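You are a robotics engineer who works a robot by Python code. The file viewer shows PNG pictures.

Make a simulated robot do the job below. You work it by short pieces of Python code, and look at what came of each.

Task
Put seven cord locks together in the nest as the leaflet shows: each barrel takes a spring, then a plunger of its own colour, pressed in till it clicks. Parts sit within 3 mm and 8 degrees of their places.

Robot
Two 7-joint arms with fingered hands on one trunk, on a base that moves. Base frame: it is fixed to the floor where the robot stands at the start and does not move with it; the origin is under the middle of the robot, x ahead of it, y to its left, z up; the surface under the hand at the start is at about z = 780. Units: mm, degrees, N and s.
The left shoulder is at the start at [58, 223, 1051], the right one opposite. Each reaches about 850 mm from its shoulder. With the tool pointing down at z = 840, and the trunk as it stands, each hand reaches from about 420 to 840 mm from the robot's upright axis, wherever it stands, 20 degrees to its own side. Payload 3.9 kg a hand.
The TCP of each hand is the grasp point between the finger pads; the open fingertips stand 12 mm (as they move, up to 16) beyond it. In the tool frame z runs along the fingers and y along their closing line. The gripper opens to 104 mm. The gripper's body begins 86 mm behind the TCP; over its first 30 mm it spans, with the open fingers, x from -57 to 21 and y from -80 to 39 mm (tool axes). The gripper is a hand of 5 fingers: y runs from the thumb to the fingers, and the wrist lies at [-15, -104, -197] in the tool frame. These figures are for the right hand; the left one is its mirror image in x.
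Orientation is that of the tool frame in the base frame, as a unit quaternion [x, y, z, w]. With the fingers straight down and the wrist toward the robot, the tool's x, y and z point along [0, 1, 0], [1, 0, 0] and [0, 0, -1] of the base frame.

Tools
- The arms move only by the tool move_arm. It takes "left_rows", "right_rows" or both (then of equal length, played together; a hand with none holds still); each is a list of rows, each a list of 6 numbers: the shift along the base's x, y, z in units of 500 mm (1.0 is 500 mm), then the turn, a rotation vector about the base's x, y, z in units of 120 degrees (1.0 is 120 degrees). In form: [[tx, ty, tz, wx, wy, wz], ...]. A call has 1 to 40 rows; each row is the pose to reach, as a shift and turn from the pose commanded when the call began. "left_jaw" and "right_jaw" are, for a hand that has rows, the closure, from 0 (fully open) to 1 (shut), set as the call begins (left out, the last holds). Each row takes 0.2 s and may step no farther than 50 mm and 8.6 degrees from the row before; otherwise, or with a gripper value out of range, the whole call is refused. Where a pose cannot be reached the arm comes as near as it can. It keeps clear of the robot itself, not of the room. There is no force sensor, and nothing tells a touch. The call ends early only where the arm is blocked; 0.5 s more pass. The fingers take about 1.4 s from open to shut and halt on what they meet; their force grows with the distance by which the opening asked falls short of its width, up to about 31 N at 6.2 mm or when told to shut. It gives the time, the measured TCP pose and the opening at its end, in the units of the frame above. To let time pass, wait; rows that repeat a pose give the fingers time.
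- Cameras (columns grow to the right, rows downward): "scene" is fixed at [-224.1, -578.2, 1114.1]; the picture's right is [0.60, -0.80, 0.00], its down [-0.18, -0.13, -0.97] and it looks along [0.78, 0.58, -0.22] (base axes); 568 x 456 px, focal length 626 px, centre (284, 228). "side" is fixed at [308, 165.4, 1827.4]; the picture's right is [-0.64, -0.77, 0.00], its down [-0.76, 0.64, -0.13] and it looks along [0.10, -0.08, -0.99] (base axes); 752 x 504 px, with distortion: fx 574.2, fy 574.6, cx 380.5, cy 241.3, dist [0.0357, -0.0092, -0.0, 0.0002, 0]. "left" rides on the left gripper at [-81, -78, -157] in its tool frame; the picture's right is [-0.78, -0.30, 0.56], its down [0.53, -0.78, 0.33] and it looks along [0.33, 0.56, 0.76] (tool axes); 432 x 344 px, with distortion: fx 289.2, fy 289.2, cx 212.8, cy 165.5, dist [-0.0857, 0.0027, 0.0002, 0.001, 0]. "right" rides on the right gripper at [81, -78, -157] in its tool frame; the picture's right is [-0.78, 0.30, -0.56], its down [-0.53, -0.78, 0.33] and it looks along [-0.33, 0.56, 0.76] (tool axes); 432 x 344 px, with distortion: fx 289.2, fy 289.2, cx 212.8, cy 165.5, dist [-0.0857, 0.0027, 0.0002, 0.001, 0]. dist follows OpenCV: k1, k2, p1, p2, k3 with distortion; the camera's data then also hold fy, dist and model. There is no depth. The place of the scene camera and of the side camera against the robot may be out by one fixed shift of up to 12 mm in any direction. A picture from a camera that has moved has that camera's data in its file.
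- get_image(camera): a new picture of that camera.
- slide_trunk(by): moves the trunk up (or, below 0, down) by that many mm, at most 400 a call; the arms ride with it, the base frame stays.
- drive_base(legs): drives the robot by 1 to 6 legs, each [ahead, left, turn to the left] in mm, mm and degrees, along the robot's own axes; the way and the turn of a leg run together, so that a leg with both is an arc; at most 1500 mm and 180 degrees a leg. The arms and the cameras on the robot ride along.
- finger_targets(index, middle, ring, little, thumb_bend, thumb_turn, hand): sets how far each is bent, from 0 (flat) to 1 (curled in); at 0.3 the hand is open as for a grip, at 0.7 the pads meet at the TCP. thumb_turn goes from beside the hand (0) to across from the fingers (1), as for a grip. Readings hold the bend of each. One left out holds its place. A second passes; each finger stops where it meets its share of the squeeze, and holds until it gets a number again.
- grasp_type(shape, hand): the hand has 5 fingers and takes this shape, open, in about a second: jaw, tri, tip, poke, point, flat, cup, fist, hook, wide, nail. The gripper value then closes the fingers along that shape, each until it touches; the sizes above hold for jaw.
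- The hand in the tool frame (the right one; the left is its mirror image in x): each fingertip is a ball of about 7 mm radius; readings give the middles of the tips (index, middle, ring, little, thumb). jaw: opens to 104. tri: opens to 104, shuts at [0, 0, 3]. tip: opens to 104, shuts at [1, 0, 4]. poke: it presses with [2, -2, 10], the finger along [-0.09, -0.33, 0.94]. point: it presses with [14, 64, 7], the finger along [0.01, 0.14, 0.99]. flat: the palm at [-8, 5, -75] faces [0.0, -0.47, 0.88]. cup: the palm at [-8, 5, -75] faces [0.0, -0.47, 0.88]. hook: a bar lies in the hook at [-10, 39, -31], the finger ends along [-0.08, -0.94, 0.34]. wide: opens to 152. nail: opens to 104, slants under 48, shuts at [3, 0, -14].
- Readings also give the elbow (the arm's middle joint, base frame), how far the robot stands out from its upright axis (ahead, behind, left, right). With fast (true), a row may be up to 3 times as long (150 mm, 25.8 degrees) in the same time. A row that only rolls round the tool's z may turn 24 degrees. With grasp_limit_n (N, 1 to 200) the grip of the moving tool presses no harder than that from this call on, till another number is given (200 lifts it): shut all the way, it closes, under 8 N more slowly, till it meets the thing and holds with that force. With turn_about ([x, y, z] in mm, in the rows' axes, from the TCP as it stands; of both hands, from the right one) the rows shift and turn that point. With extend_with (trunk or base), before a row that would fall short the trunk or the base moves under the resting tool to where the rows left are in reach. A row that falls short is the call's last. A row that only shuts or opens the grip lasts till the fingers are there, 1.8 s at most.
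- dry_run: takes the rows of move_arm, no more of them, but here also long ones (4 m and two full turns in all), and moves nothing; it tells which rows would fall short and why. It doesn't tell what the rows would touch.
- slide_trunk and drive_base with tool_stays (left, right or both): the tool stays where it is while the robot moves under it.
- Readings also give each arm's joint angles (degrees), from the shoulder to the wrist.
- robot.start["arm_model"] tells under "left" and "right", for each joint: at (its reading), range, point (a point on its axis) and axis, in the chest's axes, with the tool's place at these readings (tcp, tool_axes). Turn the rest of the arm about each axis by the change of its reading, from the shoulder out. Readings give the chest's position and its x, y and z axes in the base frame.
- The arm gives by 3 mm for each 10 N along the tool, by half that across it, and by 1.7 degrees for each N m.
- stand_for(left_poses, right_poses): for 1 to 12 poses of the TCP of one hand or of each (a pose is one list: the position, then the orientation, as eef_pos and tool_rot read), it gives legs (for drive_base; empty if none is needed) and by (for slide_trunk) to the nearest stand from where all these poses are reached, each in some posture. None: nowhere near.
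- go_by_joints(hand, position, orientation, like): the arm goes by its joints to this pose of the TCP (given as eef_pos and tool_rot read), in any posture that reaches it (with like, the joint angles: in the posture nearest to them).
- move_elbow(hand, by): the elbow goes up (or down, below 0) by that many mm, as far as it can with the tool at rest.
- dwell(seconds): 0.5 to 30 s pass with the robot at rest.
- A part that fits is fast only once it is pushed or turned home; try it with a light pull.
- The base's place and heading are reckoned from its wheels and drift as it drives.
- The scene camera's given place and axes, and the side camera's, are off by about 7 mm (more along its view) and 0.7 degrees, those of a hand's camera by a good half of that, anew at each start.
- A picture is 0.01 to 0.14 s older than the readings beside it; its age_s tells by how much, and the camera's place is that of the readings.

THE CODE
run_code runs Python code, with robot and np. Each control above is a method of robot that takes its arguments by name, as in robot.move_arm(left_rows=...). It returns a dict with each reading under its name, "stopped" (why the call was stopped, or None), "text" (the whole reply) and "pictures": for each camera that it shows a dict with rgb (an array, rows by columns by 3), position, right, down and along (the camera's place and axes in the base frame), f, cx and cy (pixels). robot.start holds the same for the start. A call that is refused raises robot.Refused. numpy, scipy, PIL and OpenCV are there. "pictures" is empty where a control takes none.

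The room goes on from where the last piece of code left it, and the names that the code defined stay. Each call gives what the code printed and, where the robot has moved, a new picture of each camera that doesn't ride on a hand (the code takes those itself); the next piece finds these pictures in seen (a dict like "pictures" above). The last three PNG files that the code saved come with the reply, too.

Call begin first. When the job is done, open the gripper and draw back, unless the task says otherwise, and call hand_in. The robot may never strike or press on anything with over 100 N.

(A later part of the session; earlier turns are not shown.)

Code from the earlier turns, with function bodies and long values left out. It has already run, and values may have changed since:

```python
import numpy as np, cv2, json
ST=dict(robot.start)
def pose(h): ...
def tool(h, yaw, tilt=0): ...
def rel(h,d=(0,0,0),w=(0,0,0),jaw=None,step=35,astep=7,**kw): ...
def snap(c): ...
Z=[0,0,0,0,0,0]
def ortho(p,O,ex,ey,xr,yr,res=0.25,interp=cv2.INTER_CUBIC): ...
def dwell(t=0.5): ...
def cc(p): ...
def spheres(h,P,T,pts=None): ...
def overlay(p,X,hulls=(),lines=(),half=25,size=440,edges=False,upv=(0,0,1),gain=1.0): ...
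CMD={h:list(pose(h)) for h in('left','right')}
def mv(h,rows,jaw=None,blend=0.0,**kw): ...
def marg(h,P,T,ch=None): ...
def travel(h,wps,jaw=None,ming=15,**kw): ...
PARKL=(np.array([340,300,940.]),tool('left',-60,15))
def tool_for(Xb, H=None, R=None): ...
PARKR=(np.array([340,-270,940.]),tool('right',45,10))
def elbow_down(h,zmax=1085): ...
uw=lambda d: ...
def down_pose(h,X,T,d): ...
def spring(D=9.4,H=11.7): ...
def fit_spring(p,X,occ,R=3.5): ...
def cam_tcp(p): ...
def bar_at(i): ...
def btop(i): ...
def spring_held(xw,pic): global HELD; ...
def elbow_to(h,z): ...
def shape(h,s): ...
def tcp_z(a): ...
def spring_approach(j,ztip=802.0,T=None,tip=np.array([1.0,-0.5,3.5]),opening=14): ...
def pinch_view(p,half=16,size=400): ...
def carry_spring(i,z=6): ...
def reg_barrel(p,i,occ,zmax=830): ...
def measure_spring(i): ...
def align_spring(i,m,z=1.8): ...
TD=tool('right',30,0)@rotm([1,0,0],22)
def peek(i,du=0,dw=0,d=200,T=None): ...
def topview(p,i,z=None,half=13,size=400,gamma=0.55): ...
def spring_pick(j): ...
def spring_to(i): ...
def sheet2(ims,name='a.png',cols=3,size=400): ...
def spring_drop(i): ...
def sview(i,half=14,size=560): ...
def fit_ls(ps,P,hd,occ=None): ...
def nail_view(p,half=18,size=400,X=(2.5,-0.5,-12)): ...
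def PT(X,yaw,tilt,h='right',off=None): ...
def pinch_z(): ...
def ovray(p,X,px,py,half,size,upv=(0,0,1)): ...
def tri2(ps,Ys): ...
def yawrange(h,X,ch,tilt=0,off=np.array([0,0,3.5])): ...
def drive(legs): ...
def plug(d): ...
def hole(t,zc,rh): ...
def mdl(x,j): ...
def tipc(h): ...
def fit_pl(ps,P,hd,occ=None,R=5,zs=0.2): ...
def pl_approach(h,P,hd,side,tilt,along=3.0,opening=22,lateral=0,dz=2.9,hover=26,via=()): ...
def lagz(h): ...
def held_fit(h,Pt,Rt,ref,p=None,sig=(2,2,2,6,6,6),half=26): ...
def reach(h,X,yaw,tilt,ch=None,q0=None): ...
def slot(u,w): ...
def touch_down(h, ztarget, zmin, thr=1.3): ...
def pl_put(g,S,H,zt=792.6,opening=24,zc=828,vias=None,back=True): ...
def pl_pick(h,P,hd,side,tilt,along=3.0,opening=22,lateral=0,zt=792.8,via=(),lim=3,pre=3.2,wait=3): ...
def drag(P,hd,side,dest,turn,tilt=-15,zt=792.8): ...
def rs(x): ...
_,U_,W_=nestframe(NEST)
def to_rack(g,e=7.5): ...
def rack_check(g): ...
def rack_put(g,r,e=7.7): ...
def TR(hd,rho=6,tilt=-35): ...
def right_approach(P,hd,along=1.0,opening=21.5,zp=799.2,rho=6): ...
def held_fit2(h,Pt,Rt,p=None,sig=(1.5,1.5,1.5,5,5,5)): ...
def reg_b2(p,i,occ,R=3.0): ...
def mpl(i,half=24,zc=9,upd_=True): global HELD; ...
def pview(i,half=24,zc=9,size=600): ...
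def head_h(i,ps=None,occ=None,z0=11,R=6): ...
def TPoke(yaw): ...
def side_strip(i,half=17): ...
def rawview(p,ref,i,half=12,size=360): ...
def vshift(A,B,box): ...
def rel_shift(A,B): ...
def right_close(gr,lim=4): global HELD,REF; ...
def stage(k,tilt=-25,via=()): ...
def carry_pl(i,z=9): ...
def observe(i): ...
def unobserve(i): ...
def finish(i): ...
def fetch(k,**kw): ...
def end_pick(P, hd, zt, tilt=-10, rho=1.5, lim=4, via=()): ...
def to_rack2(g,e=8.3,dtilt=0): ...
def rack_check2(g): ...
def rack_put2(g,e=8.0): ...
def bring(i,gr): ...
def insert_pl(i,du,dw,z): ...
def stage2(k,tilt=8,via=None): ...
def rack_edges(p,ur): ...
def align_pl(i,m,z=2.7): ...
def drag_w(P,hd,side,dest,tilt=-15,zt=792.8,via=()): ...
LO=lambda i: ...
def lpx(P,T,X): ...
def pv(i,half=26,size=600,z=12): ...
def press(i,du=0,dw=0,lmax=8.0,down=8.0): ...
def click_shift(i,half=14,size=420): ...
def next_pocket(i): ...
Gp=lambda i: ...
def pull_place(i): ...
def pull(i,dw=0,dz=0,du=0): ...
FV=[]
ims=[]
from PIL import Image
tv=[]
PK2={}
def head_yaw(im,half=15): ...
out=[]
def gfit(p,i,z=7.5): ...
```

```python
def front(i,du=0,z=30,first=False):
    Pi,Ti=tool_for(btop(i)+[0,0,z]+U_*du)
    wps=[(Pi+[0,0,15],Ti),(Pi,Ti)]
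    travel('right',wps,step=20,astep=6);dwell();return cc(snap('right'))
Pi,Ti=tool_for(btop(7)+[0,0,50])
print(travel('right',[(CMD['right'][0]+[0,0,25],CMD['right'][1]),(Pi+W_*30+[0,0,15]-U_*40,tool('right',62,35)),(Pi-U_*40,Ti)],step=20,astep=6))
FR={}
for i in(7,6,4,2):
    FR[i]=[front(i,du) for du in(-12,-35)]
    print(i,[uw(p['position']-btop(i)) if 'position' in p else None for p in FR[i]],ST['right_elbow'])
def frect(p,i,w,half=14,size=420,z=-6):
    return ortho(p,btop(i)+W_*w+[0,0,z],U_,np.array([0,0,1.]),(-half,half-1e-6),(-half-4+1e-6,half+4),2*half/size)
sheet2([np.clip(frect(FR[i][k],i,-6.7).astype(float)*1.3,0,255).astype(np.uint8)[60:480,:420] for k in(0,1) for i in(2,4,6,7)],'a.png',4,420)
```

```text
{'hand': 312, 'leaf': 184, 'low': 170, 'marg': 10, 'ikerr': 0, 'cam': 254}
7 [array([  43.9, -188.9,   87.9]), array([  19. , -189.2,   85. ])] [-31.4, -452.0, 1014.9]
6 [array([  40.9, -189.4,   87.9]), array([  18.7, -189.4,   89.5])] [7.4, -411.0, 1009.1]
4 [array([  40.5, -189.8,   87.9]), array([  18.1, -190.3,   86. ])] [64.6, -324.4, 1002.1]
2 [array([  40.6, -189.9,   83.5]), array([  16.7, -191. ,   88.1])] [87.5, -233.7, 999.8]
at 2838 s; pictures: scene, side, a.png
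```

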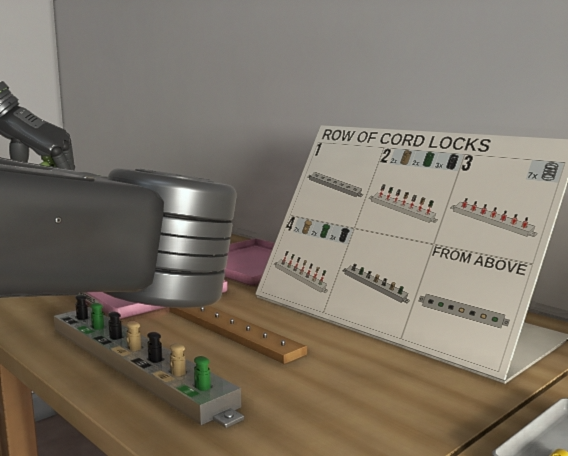

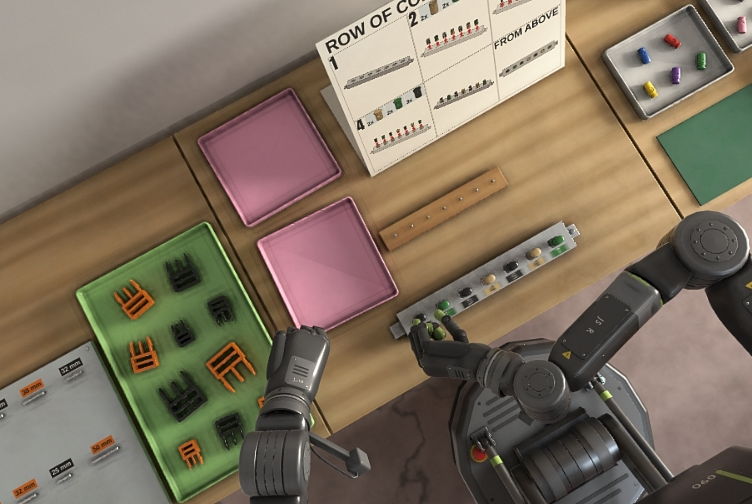

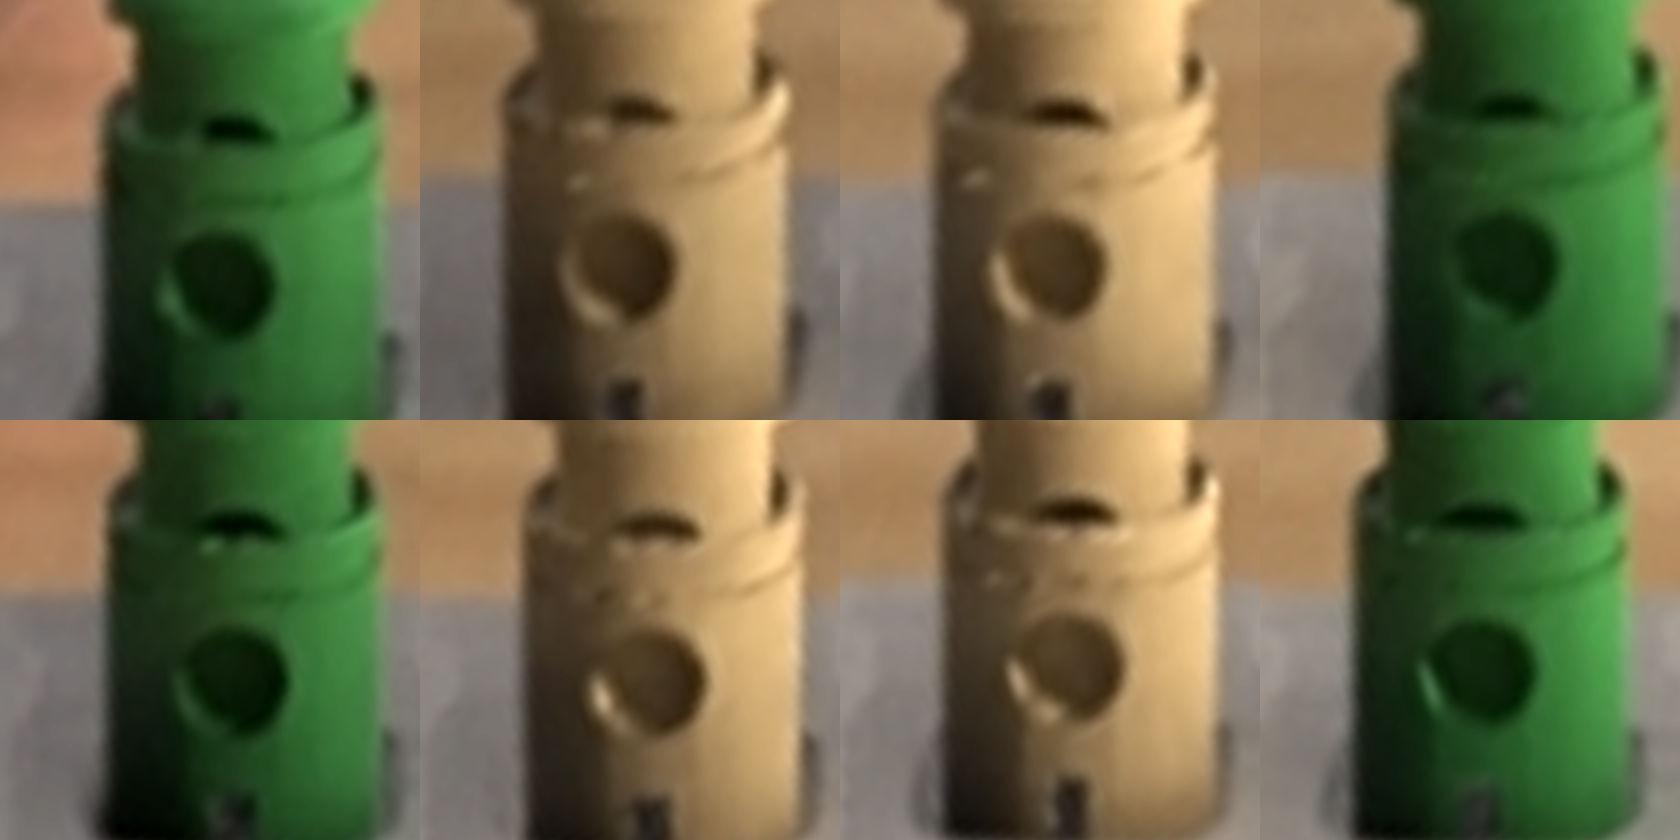

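```python
print(travel('right',[(CMD['right'][0]+[10,-10,45],CMD['right'][1]),PARKR],step=25));elbow_down('right')
for h in('left','right'):
    mv(h,[Z],jaw=0.0)
dwell(2)
s0=robot.start['pictures']['side']['rgb'];s1=robot.get_image(camera='side')['pictures']['side']['rgb']
Image.fromarray(np.hstack([s0,s1])).save('a.png')
print(ST['left_width'],ST['right_width'],pose('left')[0],pose('right')[0])
```

```text
{'hand': 117, 'leaf': 152, 'low': 158, 'marg': 24, 'ikerr': 0, 'cam': 257}
97.8 97.6 [341.2 301.1 940.3] [ 341.2 -268.1  937.9]
at 2855 s; pictures: scene, side, a.png
```

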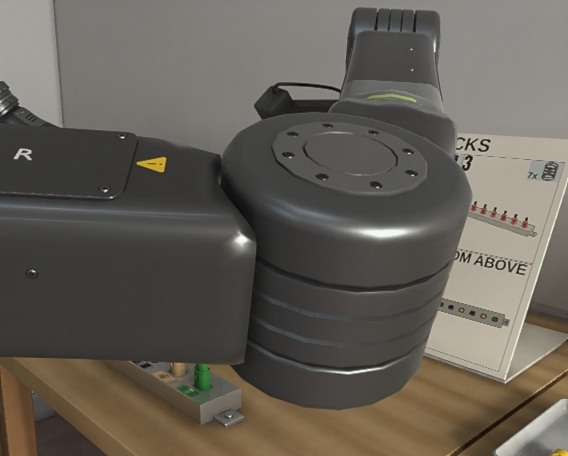

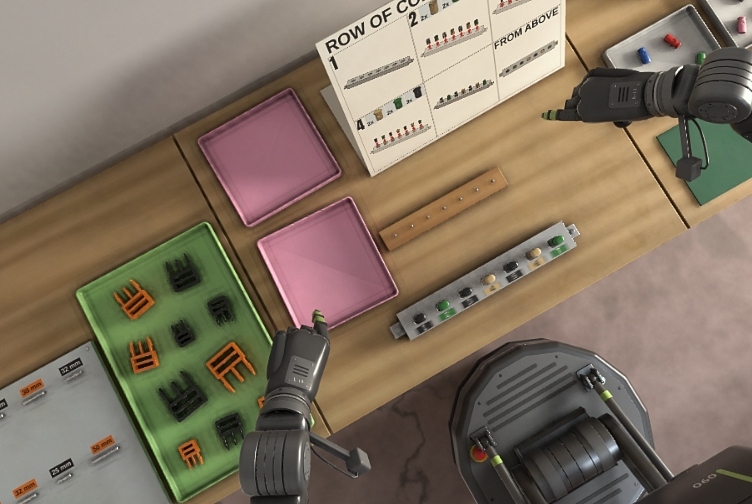

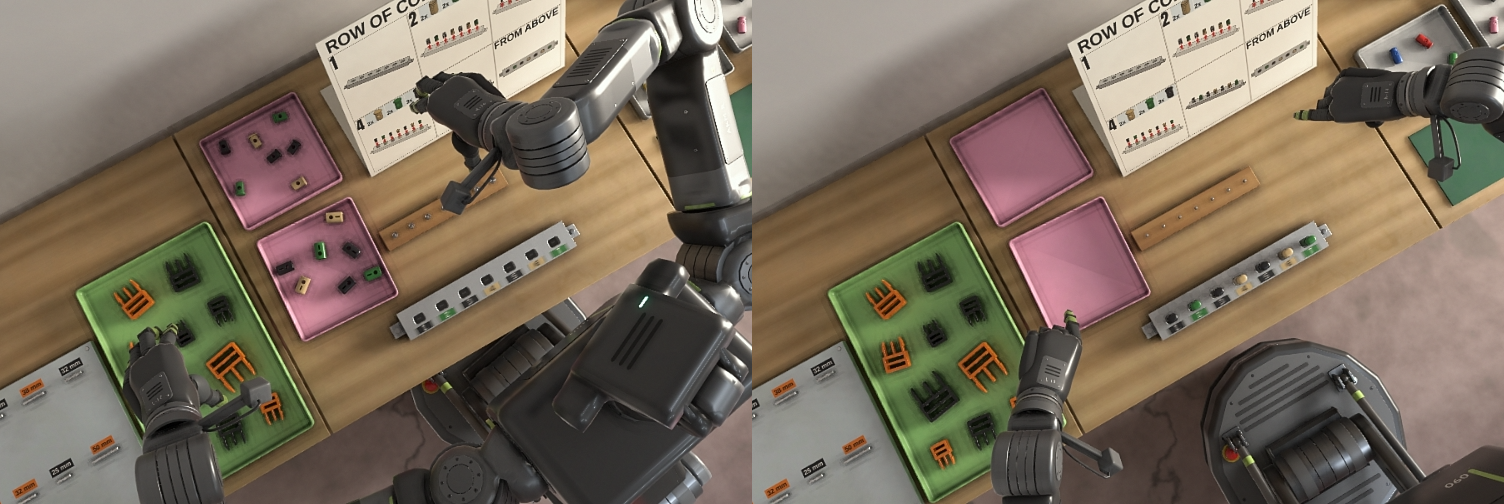

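Request:
hand_in()

```text
Handed in.
```

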